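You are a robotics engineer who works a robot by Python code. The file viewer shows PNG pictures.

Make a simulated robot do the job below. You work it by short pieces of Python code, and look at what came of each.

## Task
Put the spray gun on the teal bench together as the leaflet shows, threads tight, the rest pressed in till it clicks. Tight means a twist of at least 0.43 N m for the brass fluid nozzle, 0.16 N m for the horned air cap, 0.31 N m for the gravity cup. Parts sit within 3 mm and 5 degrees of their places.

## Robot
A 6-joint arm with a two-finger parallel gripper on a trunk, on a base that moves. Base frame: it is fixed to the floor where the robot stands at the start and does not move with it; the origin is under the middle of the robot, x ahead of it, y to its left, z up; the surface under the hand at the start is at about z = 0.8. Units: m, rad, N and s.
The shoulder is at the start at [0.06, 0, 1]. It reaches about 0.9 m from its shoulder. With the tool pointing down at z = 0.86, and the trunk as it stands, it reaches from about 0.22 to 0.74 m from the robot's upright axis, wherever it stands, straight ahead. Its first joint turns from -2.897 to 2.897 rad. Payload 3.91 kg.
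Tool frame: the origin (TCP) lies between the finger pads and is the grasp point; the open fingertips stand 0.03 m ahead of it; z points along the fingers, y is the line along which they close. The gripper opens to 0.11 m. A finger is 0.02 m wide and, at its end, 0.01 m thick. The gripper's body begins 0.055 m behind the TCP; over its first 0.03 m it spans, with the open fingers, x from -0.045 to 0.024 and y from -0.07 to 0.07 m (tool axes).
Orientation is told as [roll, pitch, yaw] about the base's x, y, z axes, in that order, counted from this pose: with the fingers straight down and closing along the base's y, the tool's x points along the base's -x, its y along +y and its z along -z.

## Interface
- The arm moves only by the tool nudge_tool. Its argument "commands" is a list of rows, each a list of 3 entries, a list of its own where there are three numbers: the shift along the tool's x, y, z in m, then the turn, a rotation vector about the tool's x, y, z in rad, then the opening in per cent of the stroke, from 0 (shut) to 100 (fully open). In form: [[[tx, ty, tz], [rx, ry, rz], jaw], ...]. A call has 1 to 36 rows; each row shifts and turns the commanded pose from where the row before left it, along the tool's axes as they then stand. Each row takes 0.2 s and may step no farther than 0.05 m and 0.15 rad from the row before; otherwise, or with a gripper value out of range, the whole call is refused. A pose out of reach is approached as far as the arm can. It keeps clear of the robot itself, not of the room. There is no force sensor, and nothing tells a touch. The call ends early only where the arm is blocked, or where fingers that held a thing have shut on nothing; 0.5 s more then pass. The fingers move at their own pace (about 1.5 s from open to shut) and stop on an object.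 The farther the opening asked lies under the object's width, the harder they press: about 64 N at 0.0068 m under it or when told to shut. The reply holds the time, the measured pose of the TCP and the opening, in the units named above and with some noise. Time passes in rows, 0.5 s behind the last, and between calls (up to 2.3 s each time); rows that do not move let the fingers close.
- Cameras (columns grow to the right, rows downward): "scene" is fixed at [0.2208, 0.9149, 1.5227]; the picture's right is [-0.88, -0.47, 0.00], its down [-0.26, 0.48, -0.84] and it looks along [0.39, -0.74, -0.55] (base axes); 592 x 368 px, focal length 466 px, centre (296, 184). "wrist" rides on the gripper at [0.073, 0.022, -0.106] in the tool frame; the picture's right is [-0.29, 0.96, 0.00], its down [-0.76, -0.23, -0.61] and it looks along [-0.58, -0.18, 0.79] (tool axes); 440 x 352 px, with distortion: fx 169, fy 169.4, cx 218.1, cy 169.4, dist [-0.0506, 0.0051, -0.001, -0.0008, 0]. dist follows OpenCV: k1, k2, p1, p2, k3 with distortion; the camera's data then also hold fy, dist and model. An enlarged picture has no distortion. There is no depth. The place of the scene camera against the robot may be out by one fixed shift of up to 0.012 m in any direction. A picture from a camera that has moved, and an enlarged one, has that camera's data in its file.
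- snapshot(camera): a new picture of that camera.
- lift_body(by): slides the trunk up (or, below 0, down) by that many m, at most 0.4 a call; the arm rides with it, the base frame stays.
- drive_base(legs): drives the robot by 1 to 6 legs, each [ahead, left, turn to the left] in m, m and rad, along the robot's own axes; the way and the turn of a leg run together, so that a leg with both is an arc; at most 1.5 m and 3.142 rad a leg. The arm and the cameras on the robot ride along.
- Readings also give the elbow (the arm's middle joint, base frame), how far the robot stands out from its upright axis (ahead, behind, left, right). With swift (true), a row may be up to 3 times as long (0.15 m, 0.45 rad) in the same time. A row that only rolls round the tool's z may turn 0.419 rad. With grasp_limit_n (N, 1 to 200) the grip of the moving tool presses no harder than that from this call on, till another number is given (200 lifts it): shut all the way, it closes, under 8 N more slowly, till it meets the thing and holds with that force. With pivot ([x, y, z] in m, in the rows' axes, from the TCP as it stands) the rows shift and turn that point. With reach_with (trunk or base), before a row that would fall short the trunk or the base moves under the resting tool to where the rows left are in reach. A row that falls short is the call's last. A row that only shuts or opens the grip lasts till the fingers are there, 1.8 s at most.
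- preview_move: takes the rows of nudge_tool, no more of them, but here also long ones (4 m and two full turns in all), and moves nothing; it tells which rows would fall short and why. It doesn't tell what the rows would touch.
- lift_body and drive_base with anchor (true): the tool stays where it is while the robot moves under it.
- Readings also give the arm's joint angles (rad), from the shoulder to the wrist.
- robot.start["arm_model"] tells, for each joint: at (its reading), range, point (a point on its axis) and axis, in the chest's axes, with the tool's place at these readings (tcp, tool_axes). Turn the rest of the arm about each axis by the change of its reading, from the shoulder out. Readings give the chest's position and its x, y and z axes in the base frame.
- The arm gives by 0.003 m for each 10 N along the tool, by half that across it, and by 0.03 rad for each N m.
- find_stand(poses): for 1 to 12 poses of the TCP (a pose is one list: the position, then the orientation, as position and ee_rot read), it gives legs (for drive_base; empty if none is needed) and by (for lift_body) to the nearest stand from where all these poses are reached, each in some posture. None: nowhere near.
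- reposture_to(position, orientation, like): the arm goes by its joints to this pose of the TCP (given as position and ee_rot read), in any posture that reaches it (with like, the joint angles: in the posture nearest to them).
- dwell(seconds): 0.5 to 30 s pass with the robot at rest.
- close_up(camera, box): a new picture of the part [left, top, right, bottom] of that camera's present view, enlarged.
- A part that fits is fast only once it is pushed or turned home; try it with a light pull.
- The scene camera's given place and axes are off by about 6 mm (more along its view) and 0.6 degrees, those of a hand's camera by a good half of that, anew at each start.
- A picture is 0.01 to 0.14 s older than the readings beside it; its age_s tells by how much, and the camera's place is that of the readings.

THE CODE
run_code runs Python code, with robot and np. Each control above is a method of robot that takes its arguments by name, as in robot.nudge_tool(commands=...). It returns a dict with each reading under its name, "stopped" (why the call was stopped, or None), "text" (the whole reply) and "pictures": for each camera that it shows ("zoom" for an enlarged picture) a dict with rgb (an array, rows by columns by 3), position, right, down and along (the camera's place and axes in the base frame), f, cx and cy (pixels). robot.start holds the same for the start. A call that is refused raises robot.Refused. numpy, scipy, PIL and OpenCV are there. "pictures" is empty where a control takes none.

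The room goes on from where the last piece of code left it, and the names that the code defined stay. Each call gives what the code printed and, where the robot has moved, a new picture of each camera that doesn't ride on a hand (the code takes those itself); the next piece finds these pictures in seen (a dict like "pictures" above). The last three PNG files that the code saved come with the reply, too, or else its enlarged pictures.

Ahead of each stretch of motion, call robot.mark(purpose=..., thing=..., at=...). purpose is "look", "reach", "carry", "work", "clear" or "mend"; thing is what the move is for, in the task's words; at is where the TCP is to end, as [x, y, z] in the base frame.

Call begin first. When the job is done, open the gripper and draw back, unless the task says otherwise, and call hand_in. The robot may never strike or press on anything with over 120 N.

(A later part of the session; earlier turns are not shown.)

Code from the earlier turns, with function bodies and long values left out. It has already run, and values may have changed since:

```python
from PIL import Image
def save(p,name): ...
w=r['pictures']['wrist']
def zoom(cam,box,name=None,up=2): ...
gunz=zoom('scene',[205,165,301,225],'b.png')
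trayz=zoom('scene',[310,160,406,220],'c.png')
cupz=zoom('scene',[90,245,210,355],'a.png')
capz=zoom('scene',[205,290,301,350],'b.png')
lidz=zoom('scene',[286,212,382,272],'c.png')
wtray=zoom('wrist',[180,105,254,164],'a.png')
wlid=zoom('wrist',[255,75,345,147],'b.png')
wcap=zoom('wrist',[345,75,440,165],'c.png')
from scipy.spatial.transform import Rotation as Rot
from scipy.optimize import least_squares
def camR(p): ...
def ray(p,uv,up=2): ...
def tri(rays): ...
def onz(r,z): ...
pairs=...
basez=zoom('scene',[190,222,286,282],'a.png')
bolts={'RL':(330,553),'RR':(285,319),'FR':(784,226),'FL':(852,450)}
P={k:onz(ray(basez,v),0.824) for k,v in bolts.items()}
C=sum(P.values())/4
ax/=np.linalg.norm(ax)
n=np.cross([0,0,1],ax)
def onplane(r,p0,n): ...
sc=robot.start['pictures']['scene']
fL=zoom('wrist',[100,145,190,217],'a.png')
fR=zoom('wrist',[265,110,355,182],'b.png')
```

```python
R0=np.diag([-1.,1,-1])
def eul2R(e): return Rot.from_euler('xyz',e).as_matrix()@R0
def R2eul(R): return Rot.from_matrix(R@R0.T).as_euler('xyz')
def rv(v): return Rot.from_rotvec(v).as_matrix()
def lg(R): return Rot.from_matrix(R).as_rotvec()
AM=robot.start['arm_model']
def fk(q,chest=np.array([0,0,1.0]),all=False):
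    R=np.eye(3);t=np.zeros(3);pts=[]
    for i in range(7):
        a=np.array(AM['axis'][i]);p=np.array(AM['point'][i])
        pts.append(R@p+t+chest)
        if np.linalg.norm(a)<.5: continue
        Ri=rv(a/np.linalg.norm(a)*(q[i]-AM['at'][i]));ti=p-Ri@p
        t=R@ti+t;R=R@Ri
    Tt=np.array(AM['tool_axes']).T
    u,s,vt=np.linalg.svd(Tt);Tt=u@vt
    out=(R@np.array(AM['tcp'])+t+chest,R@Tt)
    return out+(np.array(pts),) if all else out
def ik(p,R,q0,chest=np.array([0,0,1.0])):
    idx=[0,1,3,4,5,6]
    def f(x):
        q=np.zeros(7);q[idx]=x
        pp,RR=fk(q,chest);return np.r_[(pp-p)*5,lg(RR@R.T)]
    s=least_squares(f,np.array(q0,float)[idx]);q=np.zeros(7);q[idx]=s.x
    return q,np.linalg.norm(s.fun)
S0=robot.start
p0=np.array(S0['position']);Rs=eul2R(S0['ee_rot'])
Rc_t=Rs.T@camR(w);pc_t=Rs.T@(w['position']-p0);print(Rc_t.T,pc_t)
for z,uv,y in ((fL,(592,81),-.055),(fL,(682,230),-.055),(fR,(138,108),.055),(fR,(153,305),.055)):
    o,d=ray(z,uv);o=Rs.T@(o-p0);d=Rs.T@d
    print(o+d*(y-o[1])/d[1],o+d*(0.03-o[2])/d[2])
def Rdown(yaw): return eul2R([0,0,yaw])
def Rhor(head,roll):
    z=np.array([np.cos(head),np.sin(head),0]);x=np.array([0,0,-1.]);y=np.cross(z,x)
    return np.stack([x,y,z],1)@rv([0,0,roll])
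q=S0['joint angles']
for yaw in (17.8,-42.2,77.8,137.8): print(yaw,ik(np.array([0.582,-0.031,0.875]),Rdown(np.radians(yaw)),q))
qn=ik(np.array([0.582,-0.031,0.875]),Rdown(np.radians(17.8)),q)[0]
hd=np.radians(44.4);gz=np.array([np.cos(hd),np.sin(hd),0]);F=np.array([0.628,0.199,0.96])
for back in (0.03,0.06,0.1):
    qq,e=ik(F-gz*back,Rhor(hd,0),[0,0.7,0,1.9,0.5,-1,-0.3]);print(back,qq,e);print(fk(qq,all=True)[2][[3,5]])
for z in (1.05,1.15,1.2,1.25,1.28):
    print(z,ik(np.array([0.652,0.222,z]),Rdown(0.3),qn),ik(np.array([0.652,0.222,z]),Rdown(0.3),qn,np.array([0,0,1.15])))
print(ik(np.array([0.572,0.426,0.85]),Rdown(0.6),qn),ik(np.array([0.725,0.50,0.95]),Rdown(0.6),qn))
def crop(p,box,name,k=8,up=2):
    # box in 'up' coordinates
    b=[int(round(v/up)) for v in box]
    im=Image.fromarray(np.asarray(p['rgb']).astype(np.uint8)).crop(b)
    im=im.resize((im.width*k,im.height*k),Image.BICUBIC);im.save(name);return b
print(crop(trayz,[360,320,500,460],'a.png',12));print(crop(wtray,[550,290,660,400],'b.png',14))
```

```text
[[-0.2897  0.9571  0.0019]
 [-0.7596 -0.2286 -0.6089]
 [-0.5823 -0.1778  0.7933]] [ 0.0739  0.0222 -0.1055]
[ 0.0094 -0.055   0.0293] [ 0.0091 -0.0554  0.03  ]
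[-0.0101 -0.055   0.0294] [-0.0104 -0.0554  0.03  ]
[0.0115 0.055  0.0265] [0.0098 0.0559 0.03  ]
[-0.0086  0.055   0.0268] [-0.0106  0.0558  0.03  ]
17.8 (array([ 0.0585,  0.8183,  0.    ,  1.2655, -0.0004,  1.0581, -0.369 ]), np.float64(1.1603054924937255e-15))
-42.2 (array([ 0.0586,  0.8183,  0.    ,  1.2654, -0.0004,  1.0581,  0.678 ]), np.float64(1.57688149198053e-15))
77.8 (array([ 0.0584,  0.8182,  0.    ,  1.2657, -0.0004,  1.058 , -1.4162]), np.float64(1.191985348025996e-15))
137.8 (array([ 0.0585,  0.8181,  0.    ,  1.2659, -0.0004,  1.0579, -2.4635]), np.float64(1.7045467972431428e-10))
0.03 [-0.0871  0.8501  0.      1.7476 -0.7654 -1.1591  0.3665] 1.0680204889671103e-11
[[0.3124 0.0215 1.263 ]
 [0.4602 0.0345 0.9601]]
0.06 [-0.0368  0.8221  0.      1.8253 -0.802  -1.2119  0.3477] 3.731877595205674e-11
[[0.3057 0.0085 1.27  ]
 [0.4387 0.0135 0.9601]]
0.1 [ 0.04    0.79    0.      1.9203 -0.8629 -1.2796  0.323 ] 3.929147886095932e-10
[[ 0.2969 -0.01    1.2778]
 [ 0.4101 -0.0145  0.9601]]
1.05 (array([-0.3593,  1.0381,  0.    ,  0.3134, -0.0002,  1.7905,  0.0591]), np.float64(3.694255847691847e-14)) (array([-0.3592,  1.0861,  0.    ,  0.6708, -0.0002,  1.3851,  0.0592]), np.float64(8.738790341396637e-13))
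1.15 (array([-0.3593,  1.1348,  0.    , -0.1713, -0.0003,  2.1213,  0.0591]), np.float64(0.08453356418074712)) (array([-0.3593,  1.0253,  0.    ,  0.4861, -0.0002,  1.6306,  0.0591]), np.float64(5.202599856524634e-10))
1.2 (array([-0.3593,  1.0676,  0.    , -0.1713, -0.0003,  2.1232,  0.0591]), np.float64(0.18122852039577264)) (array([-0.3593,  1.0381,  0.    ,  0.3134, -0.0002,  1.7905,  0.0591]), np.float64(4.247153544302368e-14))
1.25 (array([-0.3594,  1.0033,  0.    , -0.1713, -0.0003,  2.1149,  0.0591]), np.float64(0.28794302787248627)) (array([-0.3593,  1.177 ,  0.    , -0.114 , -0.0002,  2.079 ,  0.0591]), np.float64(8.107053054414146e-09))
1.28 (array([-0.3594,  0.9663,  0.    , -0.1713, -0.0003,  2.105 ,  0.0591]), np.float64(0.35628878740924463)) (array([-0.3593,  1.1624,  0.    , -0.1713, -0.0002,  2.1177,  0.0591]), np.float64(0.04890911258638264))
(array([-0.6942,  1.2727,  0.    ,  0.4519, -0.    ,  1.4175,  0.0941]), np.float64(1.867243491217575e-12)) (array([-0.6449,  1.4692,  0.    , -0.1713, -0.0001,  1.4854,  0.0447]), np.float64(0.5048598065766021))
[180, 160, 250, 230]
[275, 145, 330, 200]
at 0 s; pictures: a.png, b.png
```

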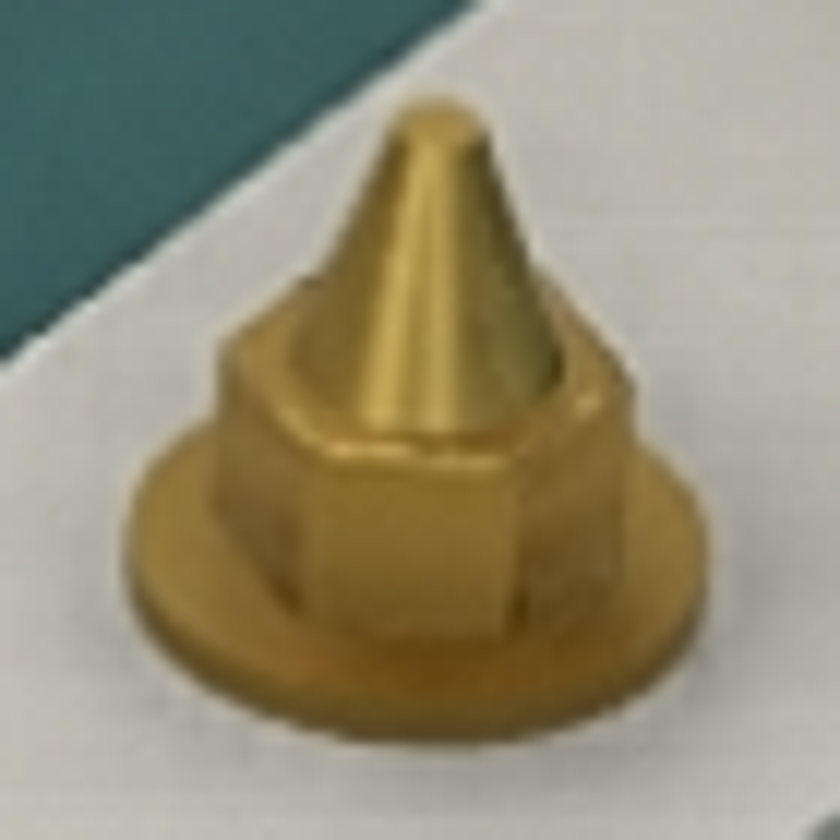

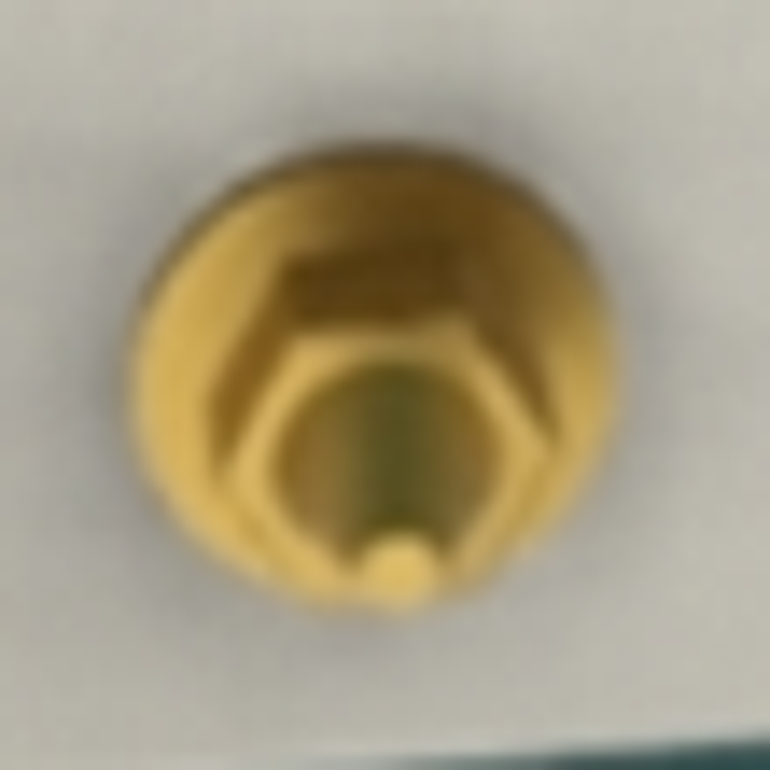

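```python
for ch in ([0.10,0.20,1.10],[0.10,0.20,1.13],[0.10,0.16,1.12],[0.12,0.20,1.10]):
    ch=np.array(ch);print('chest',ch)
    q0=[0.3,0.8,0,1.3,0,1.1,0]
    for nm,p,R,qq in (('noz',[0.582,-0.031,0.875],Rdown(np.radians(-42)),q0),('plug',[0.558,-0.133,0.875],Rdown(-0.7),q0),('lid',[0.535,0.144,0.86],Rdown(0),q0),('cap',[0.572,0.426,0.85],Rdown(0.5),q0),
        ('cup',[0.725,0.50,0.94],Rdown(0.5),q0),('cupup',[0.725,0.50,1.05],Rdown(0.5),q0),('top',[0.652,0.222,1.24],Rdown(0),q0),('fil',[0.652,0.222,1.04],Rdown(0),q0),
        ('hor',F-gz*0.03,Rhor(hd,0),[0.5,1,0,1.9,1.7,1.5,0]),('hor2',F-gz*0.1,Rhor(hd,0),[0.5,1,0,1.9,1.7,1.5,0]),('hor3',F-gz*0.03,Rhor(hd,np.pi),[0.5,1,0,1.9,1.7,1.5,0])):
        s,e=ik(np.array(p),R,qq,ch);print('  ',nm,s,round(e,4))
for uv in ((428,215),(787,150),(655,62),(565,310)): print(onz(ray(cupz,uv),0.95))
print(tri([ray(cupz,(607,186)),ray(wcap,(575,548))]))
zoom('scene',[380,100,592,368],'a.png');
```

```text
chest [0.1 0.2 1.1]
   noz [ 0.4999  0.921   0.      1.4613 -0.0006  0.7593  0.2334] 0.0
   plug [ 0.6959  0.9886  0.      1.3079 -0.0006  0.8451  0.0044] 0.0
   lid [ 0.1472  0.8087  0.      1.8262 -0.0008  0.5069 -0.1466] 0.0
   cap [-0.5022  0.9591  0.      1.4966 -0.0002  0.6863  0.0022] 0.0
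   cup [-0.4885  1.1818  0.      0.6678 -0.0002  1.2924 -0.0116] 0.0
   cupup [-0.4885  1.0752  0.      0.5404 -0.0001  1.5264 -0.0116] 0.0
   top [-0.0457  0.5233  0.      0.9159 -0.0003  1.7027  0.0455] 0.0
   fil [-0.0455  0.6532  0.      1.3318 -0.0003  1.1569  0.0456] 0.0
   hor [ 0.5025  1.0885  0.      1.8627  1.8591  1.5155 -2.9593] 0.0
   hor2 [ 0.7074  1.0849  0.      1.9038  1.6582  1.5568 -2.9895] 0.0
   hor3 [0.5026 1.0888 0.     1.8625 1.8591 1.5156 0.1822] 0.0
chest [0.1  0.2  1.13]
   noz [ 0.5     0.9869  0.      1.4527 -0.0007  0.702   0.2335] 0.0
   plug [ 0.6959  1.0501  0.      1.2993 -0.0006  0.7922  0.0044] 0.0
   lid [ 0.1472  0.8921  0.      1.8128 -0.0009  0.4368 -0.1465] 0.0
   cap [-0.5021  1.0286  0.      1.4819 -0.0002  0.6316  0.0022] 0.0
   cup [-0.4885  1.2239  0.      0.6775 -0.0002  1.2406 -0.0116] 0.0
   cupup [-0.4885  1.0957  0.      0.5911 -0.0001  1.4552 -0.0116] 0.0
   top [-0.0457  0.5235  0.      1.0047 -0.0003  1.6138  0.0455] 0.0
   fil [-0.0455  0.6954  0.      1.3635 -0.0004  1.083   0.0456] 0.0
   hor [ 0.5026  1.1791  0.      1.8209  1.8614  1.5295 -3.0061] 0.0
   hor2 [ 0.7075  1.1776  0.      1.8612  1.6588  1.5612 -3.0394] 0.0
   hor3 [0.5026 1.1794 0.     1.8206 1.8613 1.5295 0.1354] 0.0
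chest [0.1  0.16 1.12]
   noz [ 0.4241  0.9365  0.      1.5251 -0.0007  0.68    0.3093] 0.0
   plug [ 0.6337  0.9862  0.      1.4046 -0.0006  0.7508  0.0666] 0.0
   lid [ 0.0416  0.8601  0.      1.8309 -0.0008  0.4509 -0.041 ] 0.0
   cap [-0.5736  1.0362  0.      1.4075 -0.0002  0.6984  0.0737] 0.0
   cup [-0.542   1.2817  0.      0.5261 -0.0001  1.3342  0.0419] 0.0
   cupup [-0.542   1.175   0.      0.4064 -0.0001  1.5607  0.0419] 0.0
   top [-0.1263  0.5329  0.      0.9612 -0.0003  1.6478  0.1261] 0.0
   fil [-0.1261  0.6888  0.      1.34   -0.0003  1.1131  0.1262] 0.0
   hor [ 0.3946  1.1468  0.      1.8882  1.9701  1.5287 -3.0436] 0.0
   hor2 [ 0.6076  1.1476  0.      1.9485  1.759   1.5618 -3.097 ] 0.0
   hor3 [0.3946 1.1472 0.     1.888  1.9701 1.5288 0.0979] 0.0
chest [0.12 0.2  1.1 ]
   noz [ 0.5206  0.8919  0.      1.5286 -0.0006  0.7212  0.2128] 0.0
   plug [ 0.7213  0.9605  0.      1.371  -0.0006  0.81   -0.021 ] 0.0
   lid [ 0.1553  0.7853  0.      1.8924 -0.0008  0.4641 -0.1547] 0.0
   cap [-0.5234  0.9329  0.      1.5625 -0.0002  0.6467  0.0235] 0.0
   cup [-0.5035  1.125   0.      0.7832 -0.0001  1.2338  0.0035] 0.0
   cupup [-0.5036  1.0073  0.      0.6692 -0.0001  1.4655  0.0035] 0.0
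   top [-0.0476  0.4629  0.      1.0025 -0.0003  1.6765  0.0475] 0.0
   fil [-0.0475  0.6056  0.      1.4102 -0.0004  1.1261  0.0475] 0.0
   hor [ 0.5321  1.0843  0.      1.9161  1.832   1.5336 -3.0054] 0.0
   hor2 [ 0.7488  1.0829  0.      1.949   1.6176  1.5651 -3.0322] 0.0
   hor3 [0.5322 1.0846 0.     1.9159 1.832  1.5336 0.1361] 0.0
[0.7549 0.534  0.95  ]
[0.6889 0.4718 0.95  ]
[0.7434 0.4615 0.95  ]
[0.7003 0.5426 0.95  ]
(array([0.7231, 0.5037, 0.9499]), [0.0011, 0.0011])
at 0 s; pictures: a.png
```

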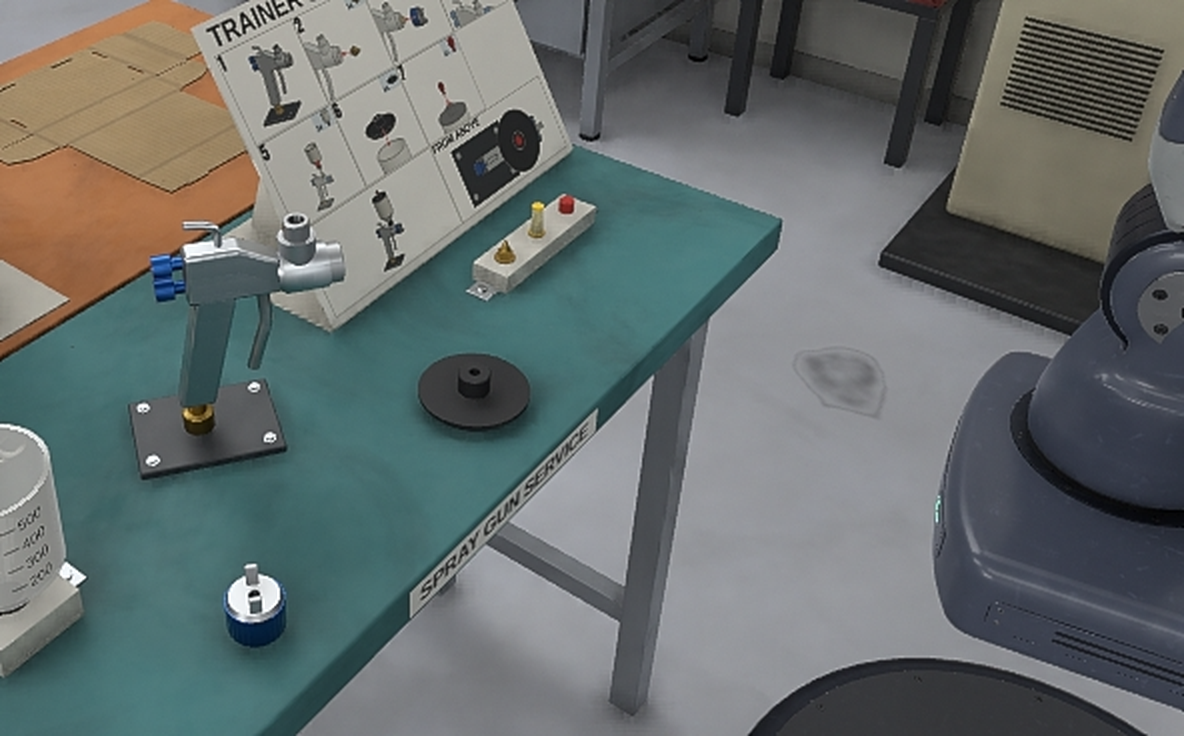

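```python
LOG=[]
def show(r):
    LOG.append({k:v for k,v in r.items() if k not in('pictures',)})
    print('t',r['t'],'pos',r['position'],'rot',r['ee_rot'],'gap',r['finger_gap'],'q',r['joint angles'],'stop',r['stopped'])
robot.mark(purpose='reach',thing='brass fluid nozzle',at=[0.498,0.18,1.276])
r=robot.drive_base(legs=[[0.10,0.20,0]]);show(r);print(r['text'])
s1=robot.snapshot(camera='wrist');print(s1['text'])
w1=s1['pictures']['wrist'];print({k:v for k,v in w1.items() if k!='rgb'})
Image.fromarray(w1['rgb']).resize((880,704),Image.LANCZOS).save('a.png')
```

```text
t 2.0 pos [0.4979, 0.1884, 1.2756] rot [-0.002, -0.003, 0.003] gap 0.1101 q [0.059, 0.138, 0.0, 0.99, 0.0, 2.011, -0.061] stop None
t: 2.0
position: [0.4979, 0.1884, 1.2756]
ee_rot: [-0.002, -0.003, 0.003]
finger_gap: 0.1101
joint angles: [0.059, 0.138, 0.0, 0.99, 0.0, 2.011, -0.061]
elbow: [0.1838, 0.2052, 1.3612]
trunk travel left (down, up): [-0.44, 0.15]
robot x, y, heading: [0.1048, 0.2056, 0.004]
stands out: [0.442, 0.296, 0.296, 0.296]
chest position: [0.1014, 0.2066, 0.9991]
chest axes: [[1.0, 0.0038, -0.0003], [-0.0038, 1.0, -0.0005], [0.0003, 0.0005, 1.0]]
taken
{'position': array([0.4251, 0.2115, 1.3808]), 'right': array([ 0.2868,  0.958 , -0.0013]), 'down': array([ 0.7586, -0.2263,  0.611 ]), 'along': array([ 0.585 , -0.1762, -0.7917]), 'f': 169.0, 'cx': 218.1, 'cy': 169.4, 'fy': 169.4, 'dist': array([-0.0506,  0.0051, -0.001 , -0.0008,  0.    ]), 'model': 'radial', 'age_s': 0.051}
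at 2 s; pictures: scene, a.png
```

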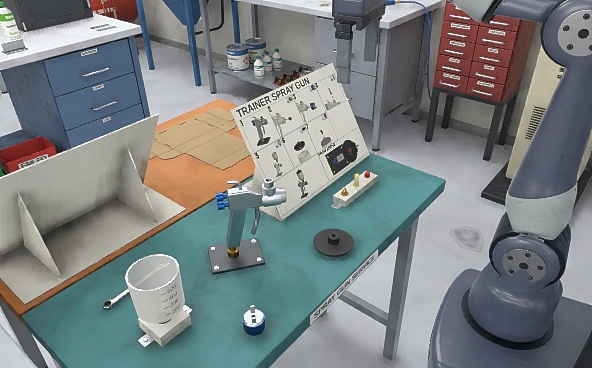

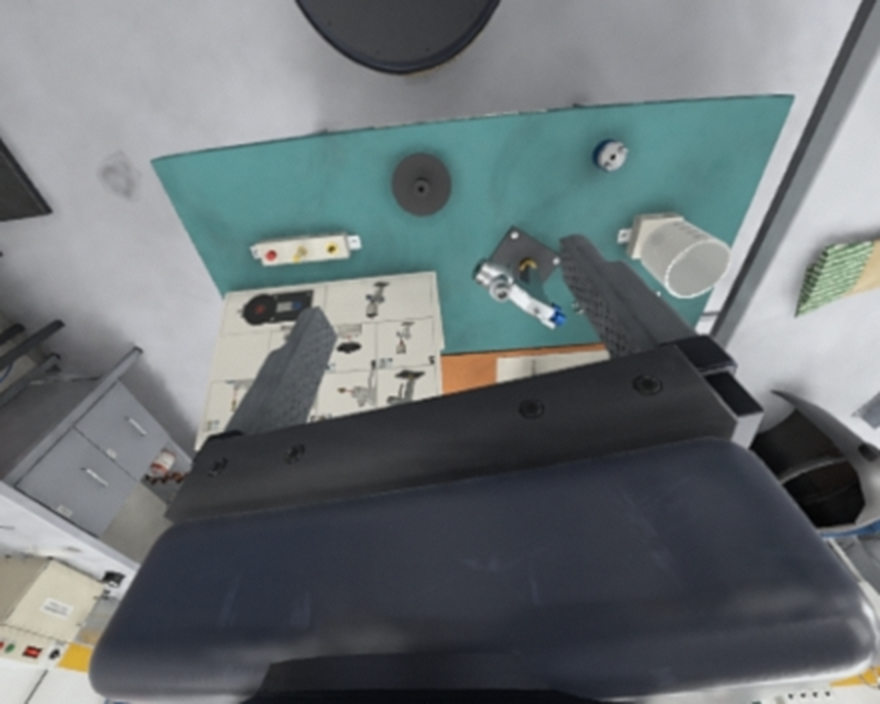

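```python
w1gun=zoom('wrist',[222,107,296,166],'a.png',3)
w1tray=zoom('wrist',[118,95,192,154],'b.png',3)
w1lid=zoom('wrist',[174,62,248,121],'c.png',3)
w1cap=zoom('wrist',[270,50,344,109]);w1cup=zoom('wrist',[300,97,374,156])
w1leaf=zoom('wrist',[150,128,224,187])
```

```text
at 2 s; pictures: a.png, b.png, c.png
```

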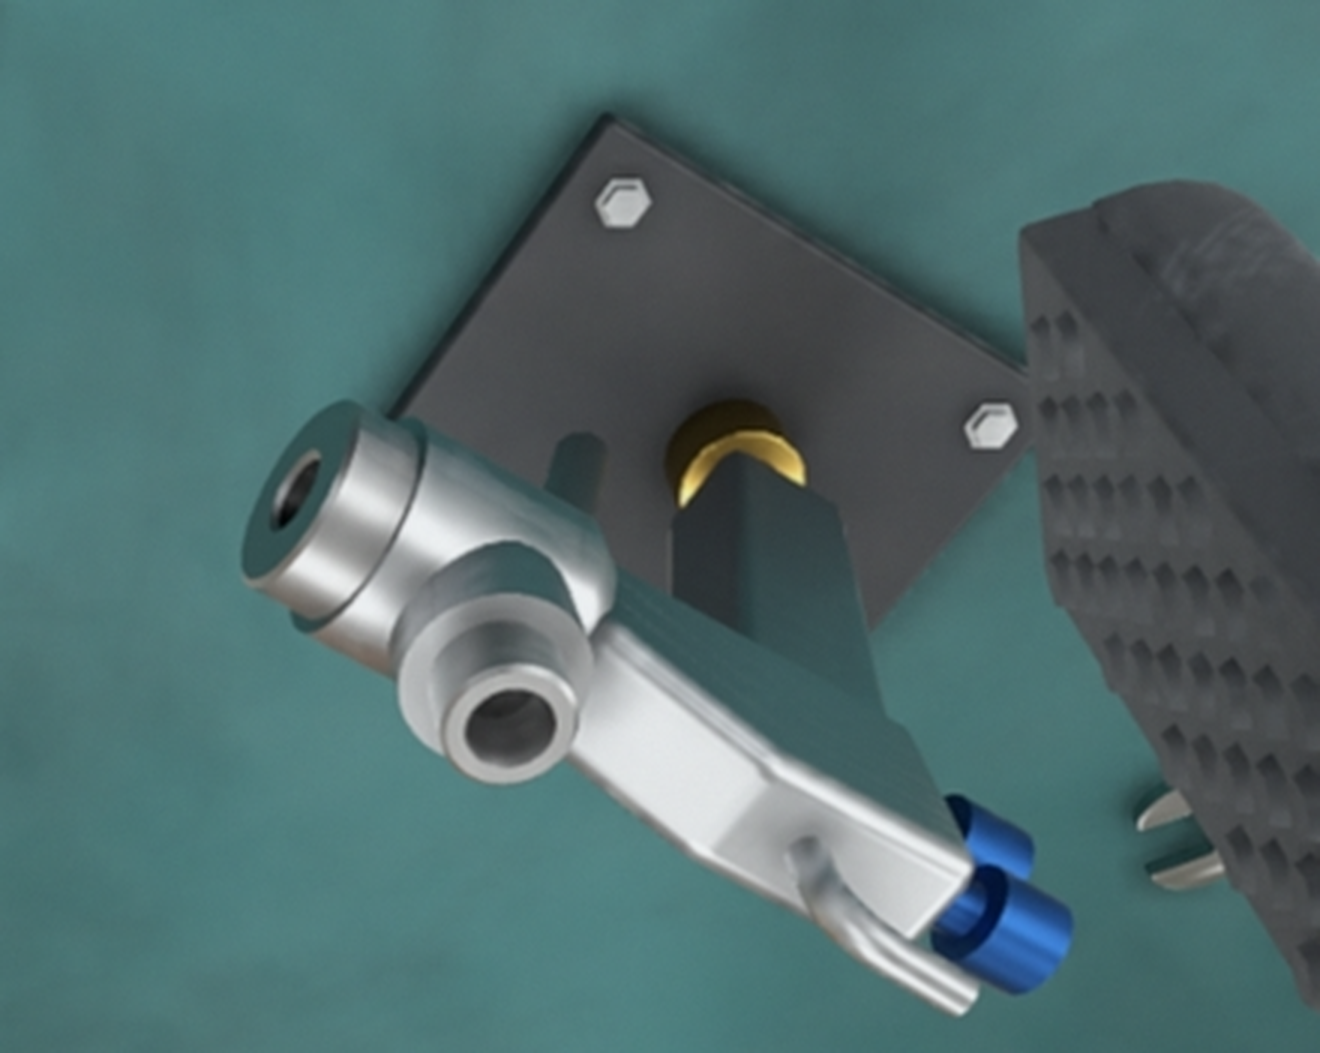

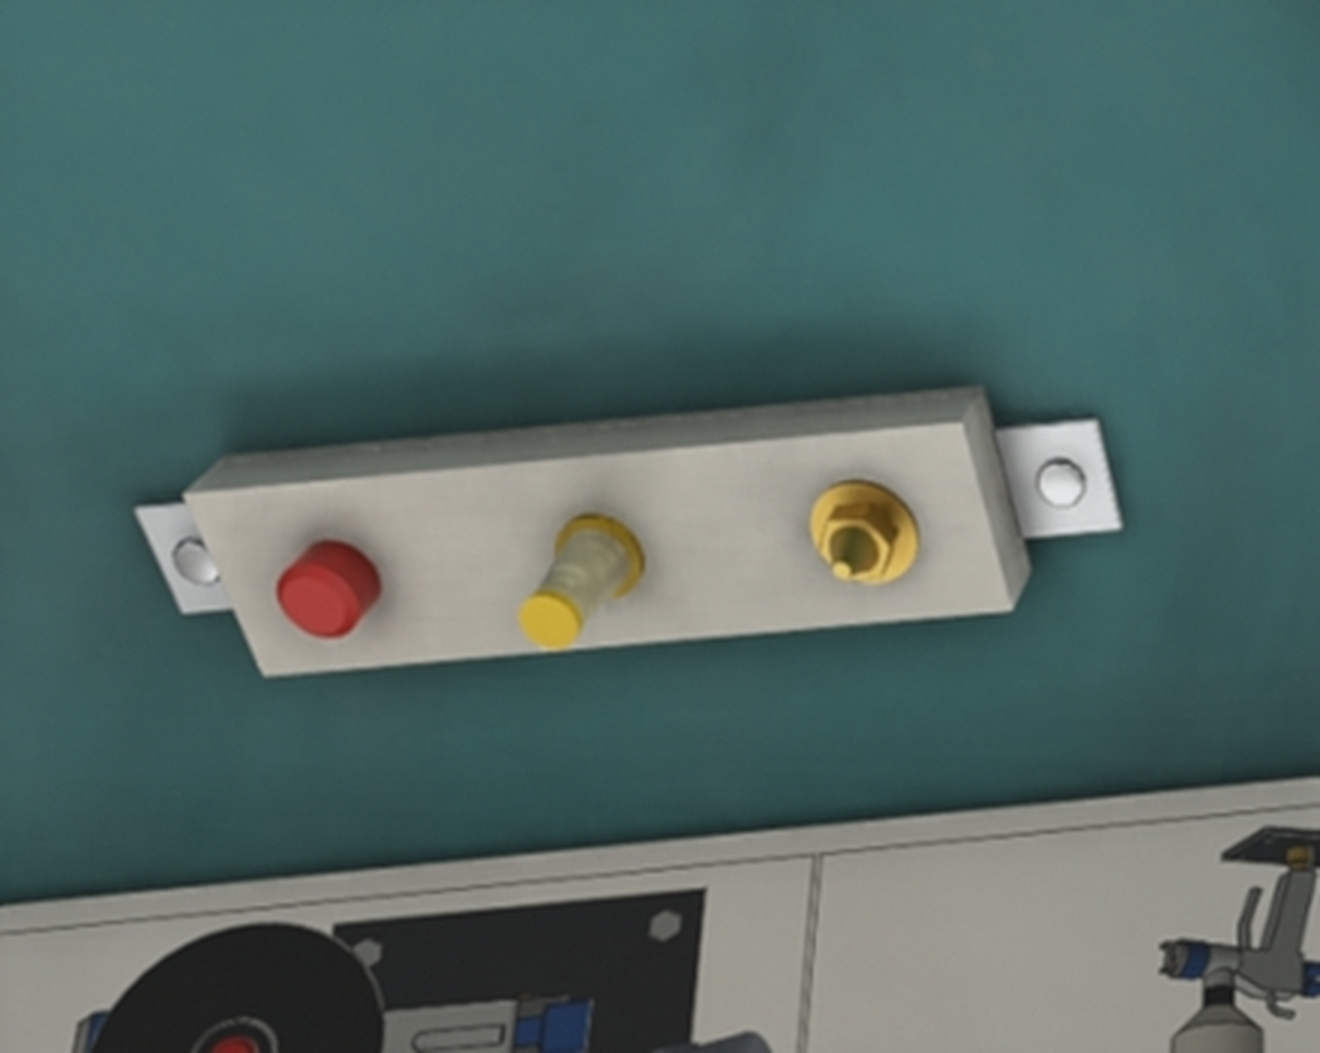

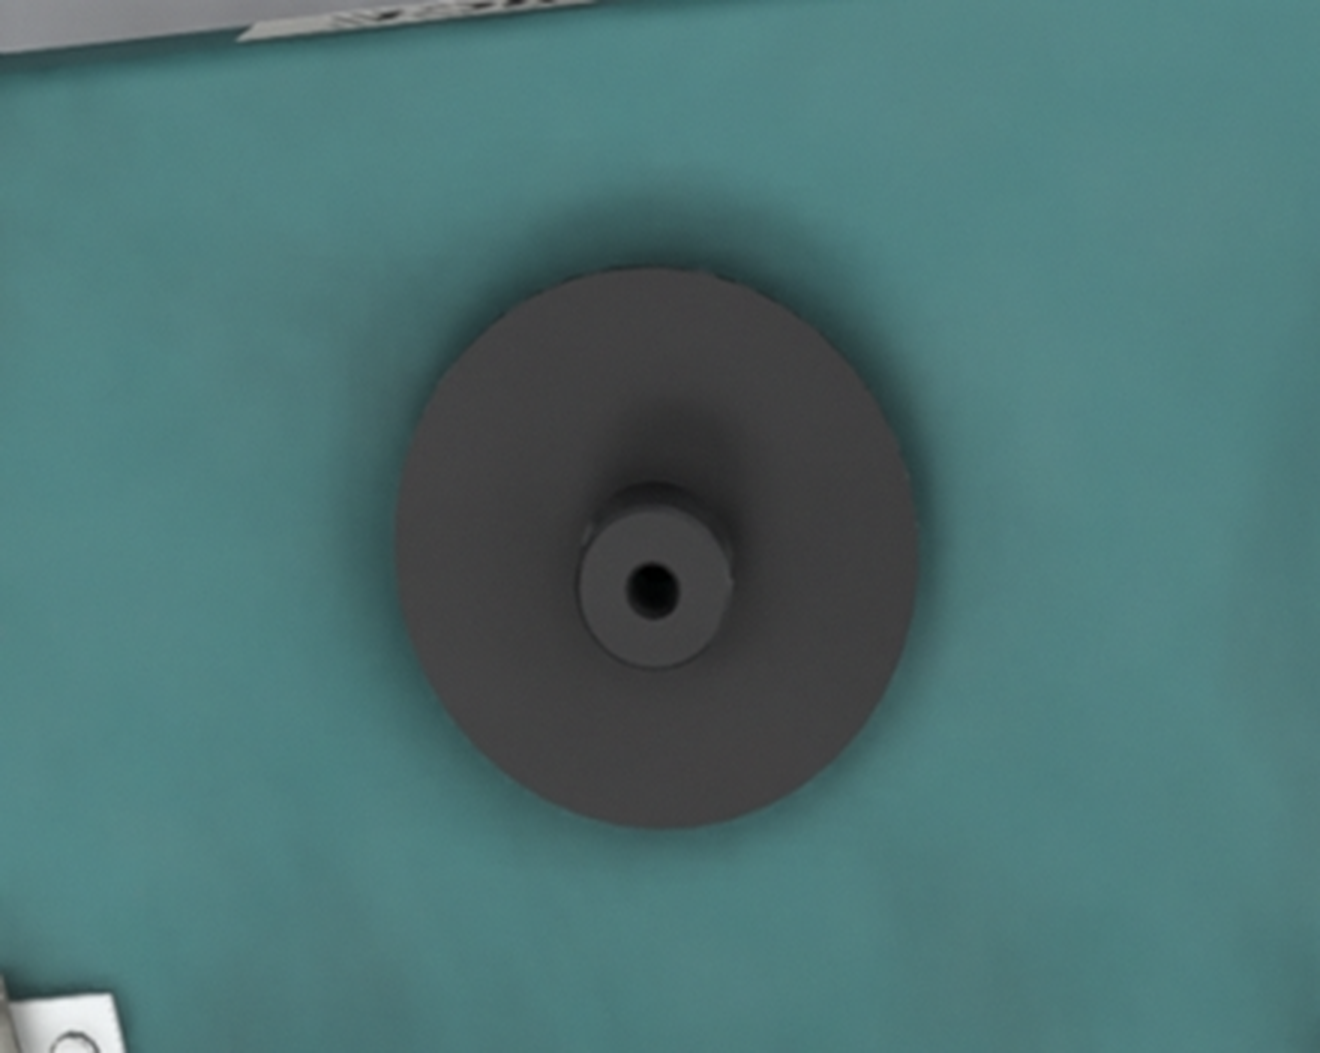

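```python
def sv(z,name,up=2):
    im=Image.fromarray(np.asarray(z['rgb']).astype(np.uint8));im.resize((im.width*up,im.height*up),Image.LANCZOS).save(name)
sv(w1cap,'a.png',3);sv(w1cup,'b.png',3)
s1grip=zoom('scene',[280,0,430,93],'c.png')
```

```text
at 2 s; pictures: a.png, b.png, c.png
```

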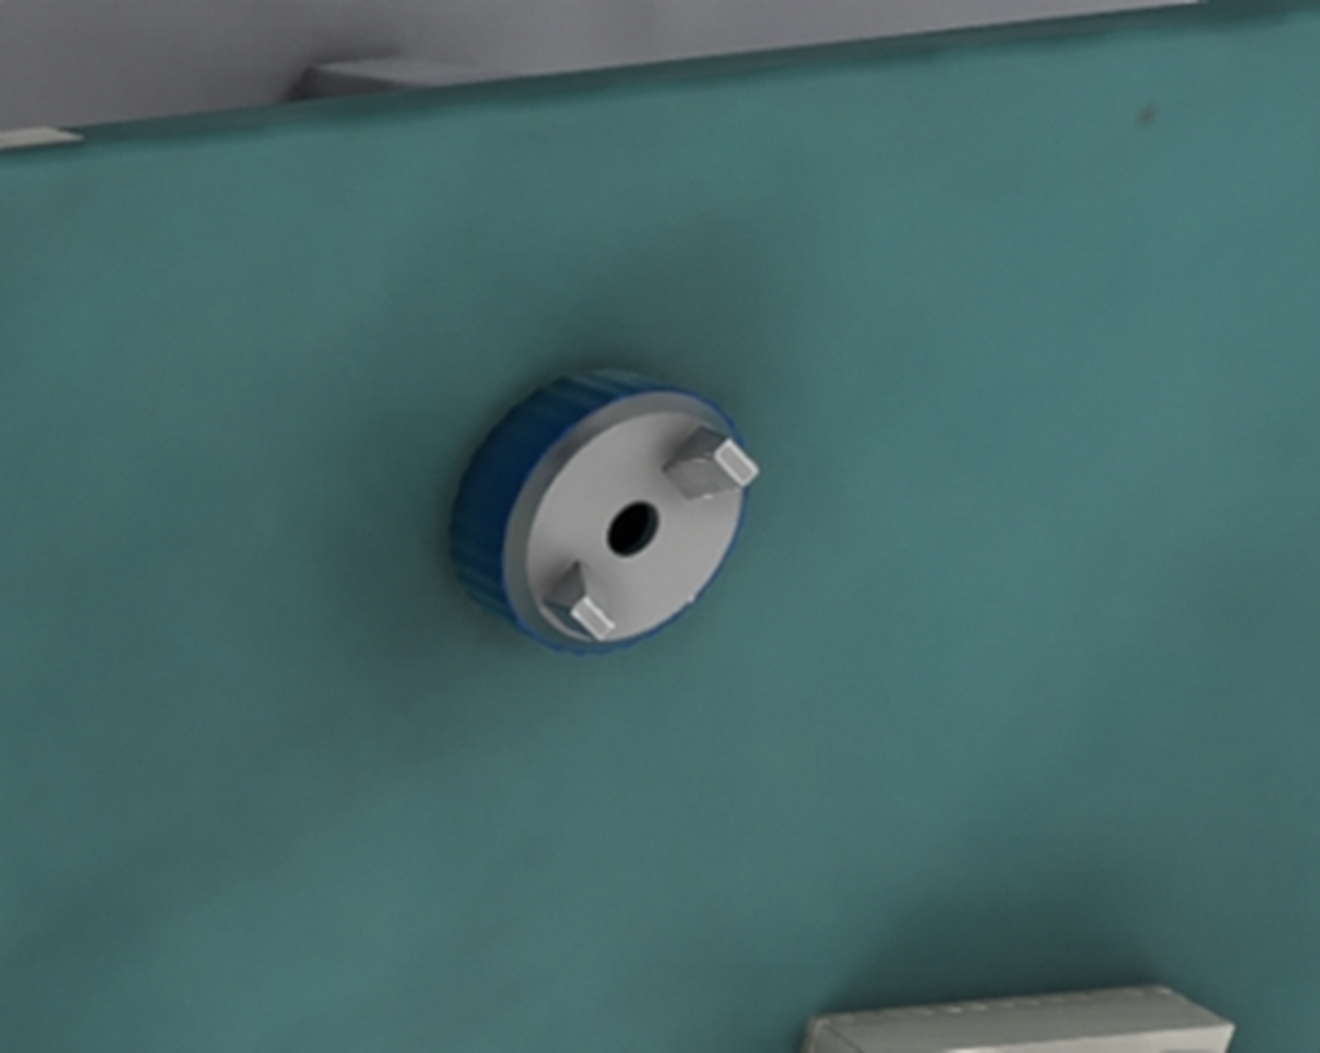

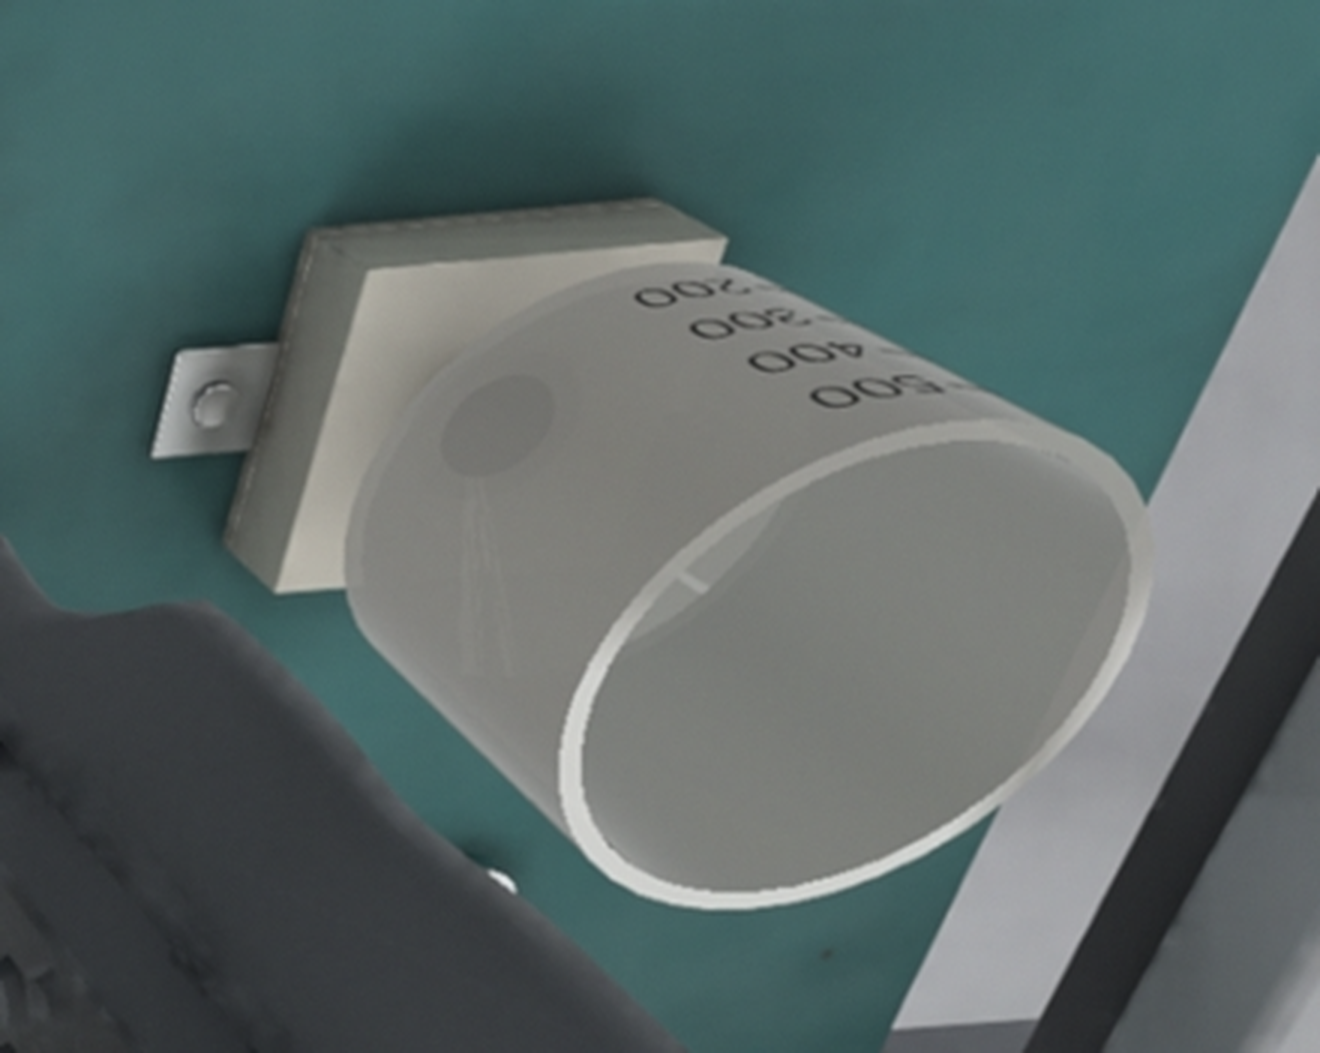

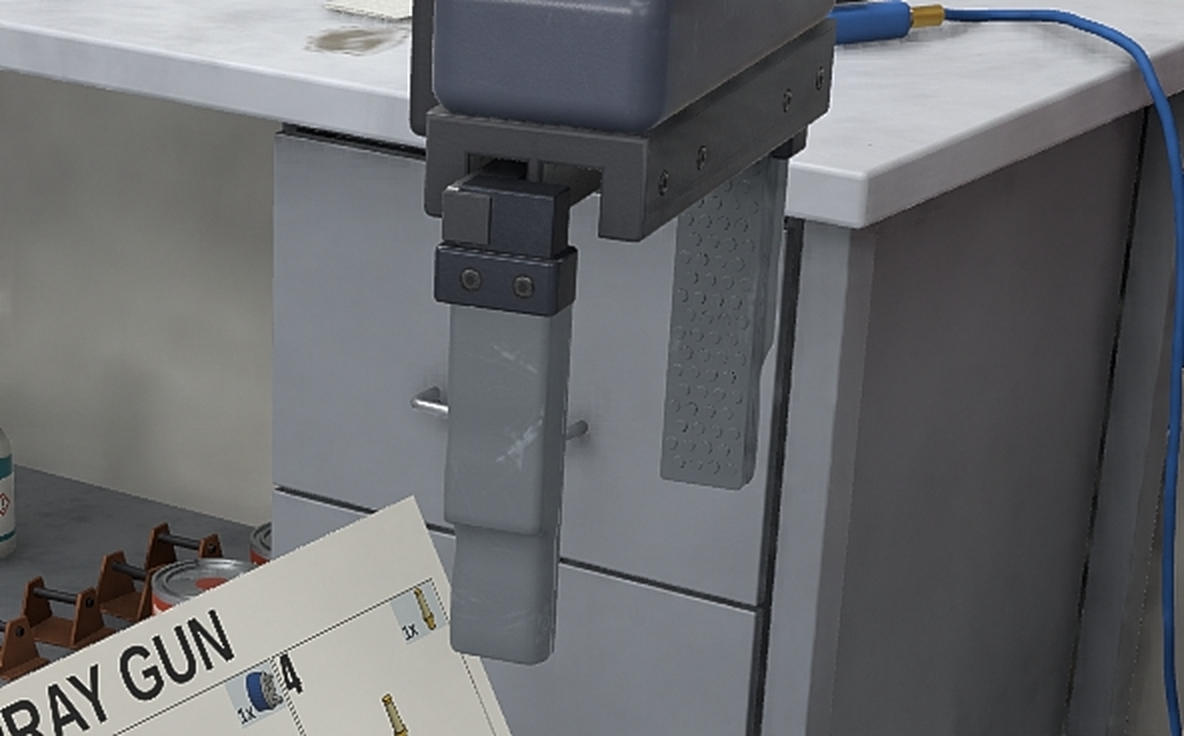

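```python
STOPS={}   # name -> dict(p,R,cp,cR,gap)
def addstop(name,r,pic):
    STOPS[name]=dict(p=np.array(r['position']),R=eul2R(r['ee_rot']),cp=np.array(pic['position']),cR=camR(pic),gap=r['finger_gap'],q=np.array(r['joint angles']),r=r)
addstop('s0',S0,w);addstop('s1',r,w1)
OBS=[]  # (cam,stop,point,xy normalised,sigma)
def nrm(p,uv,up): return np.array([(uv[0]/up-p['cx'])/p['f'],(uv[1]/up-p['cy'])/p['f']])
def obs(cam,stop,pic,up,pts,sig=0.7):
    for k,uv in pts.items(): OBS.append((cam,stop,k,nrm(pic,uv,up),sig/pic['f']))
for k,v in pairs.items():
    if k=='gunbolt1': continue
    obs('s',None,v[0][0],2,{k:v[0][1]});obs('w','s0',v[1][0],2,{k:v[1][1]})
obs('s',None,basez,2,{'bRL':bolts['RL'],'bFL':bolts['FL'],'bRR':bolts['RR'],'bFR':bolts['FR']})
obs('w','s0',wlid,2,{'bRL':(759,628),'bFL':(597,520)})
obs('s',None,gunz,2,{'inlet':(783,184)})
obs('w','s1',w1gun,3,{'inlet':(511,726),'bFL':(626,207),'bRL':(996,430)})
obs('w','s1',w1tray,3,{'noz_tip':(842,571),'fil_top':(548,621),'plug_top':(313,599),'tray_bolt1':(1059,485),'trayA':(1012,611),'trayB':(963,422),'trayC':(183,494),'trayD':(265,678)})
obs('w','s1',w1lid,3,{'lid_hole':(653,590)})
obs('w','s1',w1cap,3,{'cap_hole':(633,529)})
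obs('w','s1',w1cup,3,{'cupb1':(217,407),'cupblkA':(367,270),'cupblkB':(729,239)})
# finger corners: name ('F',sx,sy)
obs('w','s0',fL,2,{('F',1,-1):(592,79),('F',-1,-1):(682,230)},1.5)
obs('w','s0',fR,2,{('F',1,1):(137,108),('F',-1,1):(153,303)},1.5)
obs('s','s1',s1grip,2,{('F',-1,-1):(660,480),('F',1,-1):(743,491)},1.5)
LEVEL=[['trayA','trayB','trayC','trayD'],['bRL','bFL','bRR','bFR'],['cupblkA','cupblkB'],['tray_bolt1','cupb1']]
Mn0=np.array([[-0.2886,0.9575,0],[-0.7596,-0.229,-0.6089],[-0.583,-0.1757,0.7933]]).T
u_,s_,vt_=np.linalg.svd(Mn0);Mn0=u_@vt_
SCp=np.array(sc['position']);SCR=camR(sc)
CAL={}
def BA(sp=0.0003,sr=0.0007,verbose=True):
    names=sorted({o[2] for o in OBS if isinstance(o[2],str)});sn=list(STOPS)
    X0=[]
    for k in names:
        if 'P' in CAL and k in CAL['P']: X0.append(CAL['P'][k]);continue
        rs=[]
        for c,s,kk,xy,sg in OBS:
            if kk==k:
                o,R=(SCp,SCR) if c=='s' else (STOPS[s]['cp'],STOPS[s]['cR'])
                d=R@np.r_[xy,1];rs.append((o,d/np.linalg.norm(d)))
        X0.append(tri(rs)[0] if len(rs)>1 else onz(rs[0],0.824))
    x0=np.r_[np.zeros(21+6*len(sn)),np.ravel(X0)]
    def unpack(x):
        c={}
        c['Sp']=SCp+x[0:3];c['SR']=rv(x[3:6])@SCR
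        c['np']=np.array([0.073,0.022,-0.106])+x[6:9];c['nR']=rv(x[9:12])@Mn0
        c['Mp']=c['np']+x[12:15];c['MR']=rv(x[15:18])@c['nR']
        c['fg']=x[18:21]
        c['T']={s:(STOPS[s]['p']+x[21+6*i:24+6*i],rv(x[24+6*i:27+6*i])@STOPS[s]['R']) for i,s in enumerate(sn)}
        c['P']=dict(zip(names,x[21+6*len(sn):].reshape(-1,3)))
        return c
    def ob(c):
        out=[]
        for cam,s,k,xy,sg in OBS:
            if isinstance(k,str): X=c['P'][k]
            else:
                p,R=c['T'][s];X=p+R@np.array([k[1]*(0.01+c['fg'][0]),k[2]*(STOPS[s]['gap']/2+c['fg'][1]),0.03+c['fg'][2]])
            if cam=='s': o,Rc=c['Sp'],c['SR']
            else: p,R=c['T'][s];o=p+R@c['Mp'];Rc=R@c['MR']
            v=Rc.T@(X-o);out.append((v[:2]/v[2]-xy)/sg)
        return np.array(out)
    def f(x):
        c=unpack(x);e=ob(c).ravel();e=e/np.sqrt(np.sqrt(1+(e/2.5)**2))
        res=[e,x[0:3]/0.01,x[3:6]/0.01,x[6:9]/0.0003,x[9:12]/0.003,x[12:15]/0.003,x[15:18]/0.005,x[18:21]/0.0005]
        for s in sn:
            p,R=c['T'][s];S=STOPS[s]
            res+=[(p-S['p'])/0.0005,lg(R@S['R'].T)/0.002,(p+R@c['np']-S['cp'])/sp,lg(R@c['nR']@S['cR'].T)/sr]
        for g in LEVEL:
            z=np.array([c['P'][k][2] for k in g]);res.append((z-z.mean())/0.0001)
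        return np.concatenate(res)
    s=least_squares(f,x0,x_scale=0.001);c=unpack(s.x);CAL.update(c)
    sd=np.sqrt(np.diag(np.linalg.inv(s.jac.T@s.jac)))
    if verbose:
        print('cost',2*s.cost,'n',len(s.fun)-len(s.x))
        print('scene',s.x[:6],sd[:6]);print('nom',s.x[6:12]);print('mount',s.x[12:18],sd[12:18]);print('fg',s.x[18:21])
        e=ob(c)
        for o,ee in zip(OBS,e):
            if np.abs(ee).max()>2.2: print('  out',o[:3],ee)
        for i,k in enumerate(names): print(k,c['P'][k],sd[21+6*len(sn)+3*i:][:3])
        for k in sn:
            p,R=c['T'][k];S=STOPS[k];print(k,'read',p-S['p'],lg(R@S['R'].T),'cam',p+R@c['np']-S['cp'],lg(R@c['nR']@S['cR'].T))
BA()
def sray(p,uv,up=2):
    d=CAL['SR']@np.r_[nrm(p,uv,up),1];return CAL['Sp'],d/np.linalg.norm(d)
B1=onz(sray(sc,(282,219),1),0.82);B2=onz(sray(sc,(370,153),1),0.82);e=(B1-B2)/np.linalg.norm(B1-B2)
print(B1,B2,onplane(sray(sc,(232,109),1),B1,e),onplane(sray(sc,(332,63),1),B2,e))
```

```text
cost 35.69517778472475 n 80
scene [-0.0022  0.0096  0.0069  0.0132 -0.0048  0.0079] [0.0024 0.0028 0.0026 0.002  0.0037 0.0022]
nom [0.0001 0.0002 0.0002 0.0002 0.0009 0.0009]
mount [ 0.001  -0.0002  0.0009  0.0022 -0.0009  0.0007] [0.0007 0.0005 0.0011 0.0018 0.0036 0.002 ]
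fg [-0.      0.0003 -0.    ]
bFL [0.6704 0.2779 0.8083] [0.0019 0.0012 0.0019]
bFR [0.7157 0.2303 0.8083] [0.0021 0.0013 0.0019]
bRL [0.7395 0.3444 0.8083] [0.0022 0.0014 0.0019]
bRR [0.7849 0.297  0.8083] [0.0024 0.0015 0.0019]
cap_hole [0.5823 0.4368 0.8277] [0.0019 0.0014 0.0018]
cupb1 [0.7275 0.468  0.803 ] [0.0022 0.0017 0.0019]
cupblkA [0.6963 0.4871 0.8227] [0.0021 0.0017 0.0019]
cupblkB [0.7098 0.5553 0.8228] [0.0022 0.0019 0.0019]
fil_top [ 0.5854 -0.0874  0.8509] [0.0017 0.001  0.0018]
inlet [0.6664 0.228  0.9925] [0.0014 0.0008 0.0014]
lid_hole [0.5462 0.1478 0.8281] [0.0017 0.0009 0.0017]
noz_tip [ 0.5964 -0.0336  0.838 ] [0.0018 0.001  0.0018]
plug_top [ 0.5738 -0.1407  0.8319] [0.0018 0.0012 0.0019]
trayA [ 0.6205 -0.0129  0.8181] [0.0019 0.001  0.0019]
trayB [ 0.5813 -0.005   0.8181] [0.0018 0.0009 0.0018]
trayC [ 0.5501 -0.1614  0.8181] [0.0018 0.0011 0.0019]
trayD [ 0.5891 -0.1696  0.8181] [0.0019 0.0012 0.0019]
tray_bolt1 [0.6036 0.0026 0.803 ] [0.0019 0.0011 0.0019]
s0 read [-0.0006 -0.     -0.0003] [-0.0012 -0.0002 -0.0001] cam [0.0002 0.0001 0.    ] [0.0005 0.0001 0.0001]
s1 read [ 0.0005  0.0006 -0.0002] [-0.0003 -0.0002 -0.0002] cam [-0.0001 -0.0003  0.0001] [-0.0005 -0.0002 -0.    ]
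[0.6894 0.1405 0.82  ] [ 0.6139 -0.2676  0.82  ] [0.8307 0.1143 1.0753] [ 0.7624 -0.2951  1.0694]
at 2 s; pictures: none, as the robot has not moved
```

```python
from scipy.interpolate import CubicSpline, BSpline
CMD=dict(p=CAL['T']['s1'][0].copy(),R=CAL['T']['s1'][1].copy(),jaw=100.)
def rows_from(poses,jaws):
    p,R=CMD['p'],CMD['R'];rows=[]
    for (pn,Rn),j in zip(poses,jaws):
        rows.append([[float(round(v,6)) for v in R.T@(pn-p)],[float(round(v,6)) for v in lg(R.T@Rn)],float(round(j,2))]);p,R=pn,Rn
    return rows
def retime(dense,vmax=0.042,wmax=0.135,nmin=3,ramp=3):
    P=np.array([d[0] for d in dense])
    c=np.r_[0,np.cumsum([max(np.linalg.norm(P[i+1]-P[i])/vmax,np.linalg.norm(lg(dense[i][1].T@dense[i+1][1]))/wmax,1e-9) for i in range(len(dense)-1)])]
    n=nmin
    while True:
        v=np.minimum(1,np.minimum(np.arange(1,n+1),np.arange(n,0,-1))/ramp)
        if v.sum()>=c[-1]: break
        n+=1
    s=np.cumsum(v)/v.sum()*c[-1];u=np.interp(s,c,np.arange(len(dense)));out=[]
    for x in u:
        i=min(int(x),len(dense)-2);a=x-i
        out.append((P[i]*(1-a)+P[i+1]*a,dense[i][1]@rv(a*lg(dense[i][1].T@dense[i+1][1]))))
    return out,u/(len(dense)-1)
def sstep(u,a,b):
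    x=np.clip((u-a)/(b-a),0,1);return x*x*(3-2*x)
def curve(via,pe,Re=None,rot=(0,1),Rfun=None,N=300):
    C=np.array([CMD['p']]+[np.array(v,float) for v in via]+[np.array(pe,float)]);k=min(2,len(C)-1)
    t=np.r_[np.zeros(k),np.linspace(0,1,len(C)-k+1),np.ones(k)];sp=BSpline(t,C,k)
    P=sp(np.linspace(0,1,N));L=np.r_[0,np.cumsum(np.linalg.norm(np.diff(P,axis=0),axis=1))]
    U=L/L[-1] if L[-1]>1e-6 else np.linspace(0,1,N)
    if Rfun is None:
        Rb=CMD['R'].copy();wv=lg(Rb.T@(Rb if Re is None else Re));Rfun=lambda u:Rb@rv(wv*sstep(u,*rot))
    return [(p,Rfun(u)) for p,u in zip(P,U)]
LAST={}
def run(poses,jaws,**kw):
    if np.isscalar(jaws): jaws=[jaws]*len(poses)
    rows=rows_from(poses,jaws)
    r=robot.nudge_tool(commands=rows,**kw);show(r)
    CMD.update(p=poses[-1][0].copy(),R=poses[-1][1].copy(),jaw=jaws[-1]);LAST['r']=r
    print(' rows',len(rows),'err',np.array(r['position'])-CMD['p'],lg(eul2R(r['ee_rot'])@CMD['R'].T),'chest',r['chest position'])
    return r
def look(name,save=None):
    pic=robot.snapshot(camera='wrist')['pictures']['wrist'];addstop(name,LAST['r'],pic)
    R=camR(pic)@CAL['nR'].T;p=pic['position']-R@CAL['np']
    STOPS[name]['cmd']=(CMD['p'].copy(),CMD['R'].copy());CAL['T'][name]=(p,R);LAST['stop']=name
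    print(' cam-derived err',p-CMD['p'],lg(R@CMD['R'].T))
    if save: sv(pic,save)
    return pic
def wcam(stop=None):
    p,R=CAL['T'][stop or LAST['stop']];return p+R@CAL['Mp'],R@CAL['MR']
def zat(cam,X,name=None,up=None,size=None):
    o,R=wcam() if cam=='wrist' else (CAL['Sp'],CAL['SR'])
    v=R.T@(np.array(X)-o);xy=v[:2]/v[2]
    if cam=='wrist':
        r2=xy@xy;xy=xy*(1-0.0506*r2+0.0051*r2*r2);u=xy*169.2+[218.1,169.4];W,H=440,352;s=size or 74;up=up or 3
    else: u=xy*466.5+[296,184];W,H=592,368;s=size or 97;up=up or 2
    h=s*H/W;l=int(round(np.clip(u[0]-s/2,0,W-s)));t=int(round(np.clip(u[1]-h/2,0,H-h)))
    z=zoom(cam,[l,t,l+s,min(H,t+int(round(h)))],name,up);z['cam']=cam;z['stop']=LAST.get('stop');return z
pn=CAL['P']['noz_tip'].copy();tgt=np.array([pn[0],pn[1],0.90])
poses,u=retime(curve([[pn[0]-0.01,pn[1]+0.01,1.08]],tgt,Rdown(np.radians(78.5)),rot=(0,0.95)))
jaws=100-70*sstep(u,0.1,0.9)
print(robot.preview_move(commands=rows_from(poses,jaws))['text'])
robot.mark(purpose='reach',thing='brass fluid nozzle',at=[float(pn[0]),float(pn[1]),0.851])
r=run(poses,jaws);print(r['text'])
w2=look('s2','a.png')
```

```text
every row is in reach
t 5.9 pos [0.5955, -0.0345, 0.9005] rot [0.001, 0.004, 1.367] gap 0.0326 q [0.51, 0.712, 0.0, 1.363, -0.002, 1.066, -1.873] stop None
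 rows 15 err [-0.0009 -0.0009  0.0005] [-0.0037  0.0018 -0.0031] chest [0.1014, 0.2069, 1.0007]
t: 5.9
position: [0.5955, -0.0345, 0.9005]
ee_rot: [0.001, 0.004, 1.367]
finger_gap: 0.0326
joint angles: [0.51, 0.712, 0.0, 1.363, -0.002, 1.066, -1.873]
elbow: [0.35, 0.102, 1.2946]
joints allow a turn about the tool's z of: [4.887, -1.047]
trunk travel left (down, up): [-0.44, 0.15]
robot x, y, heading: [0.1048, 0.2055, 0.004]
stands out: [0.552, 0.296, 0.296, 0.334]
chest position: [0.1014, 0.2069, 1.0007]
chest axes: [[1.0, 0.0038, -0.0007], [-0.0038, 1.0, 0.0001], [0.0007, -0.0001, 1.0]]
 cam-derived err [-0.0012  0.0013  0.0005] [-0.0015  0.0021 -0.002 ]
at 6 s; pictures: scene, a.png
```

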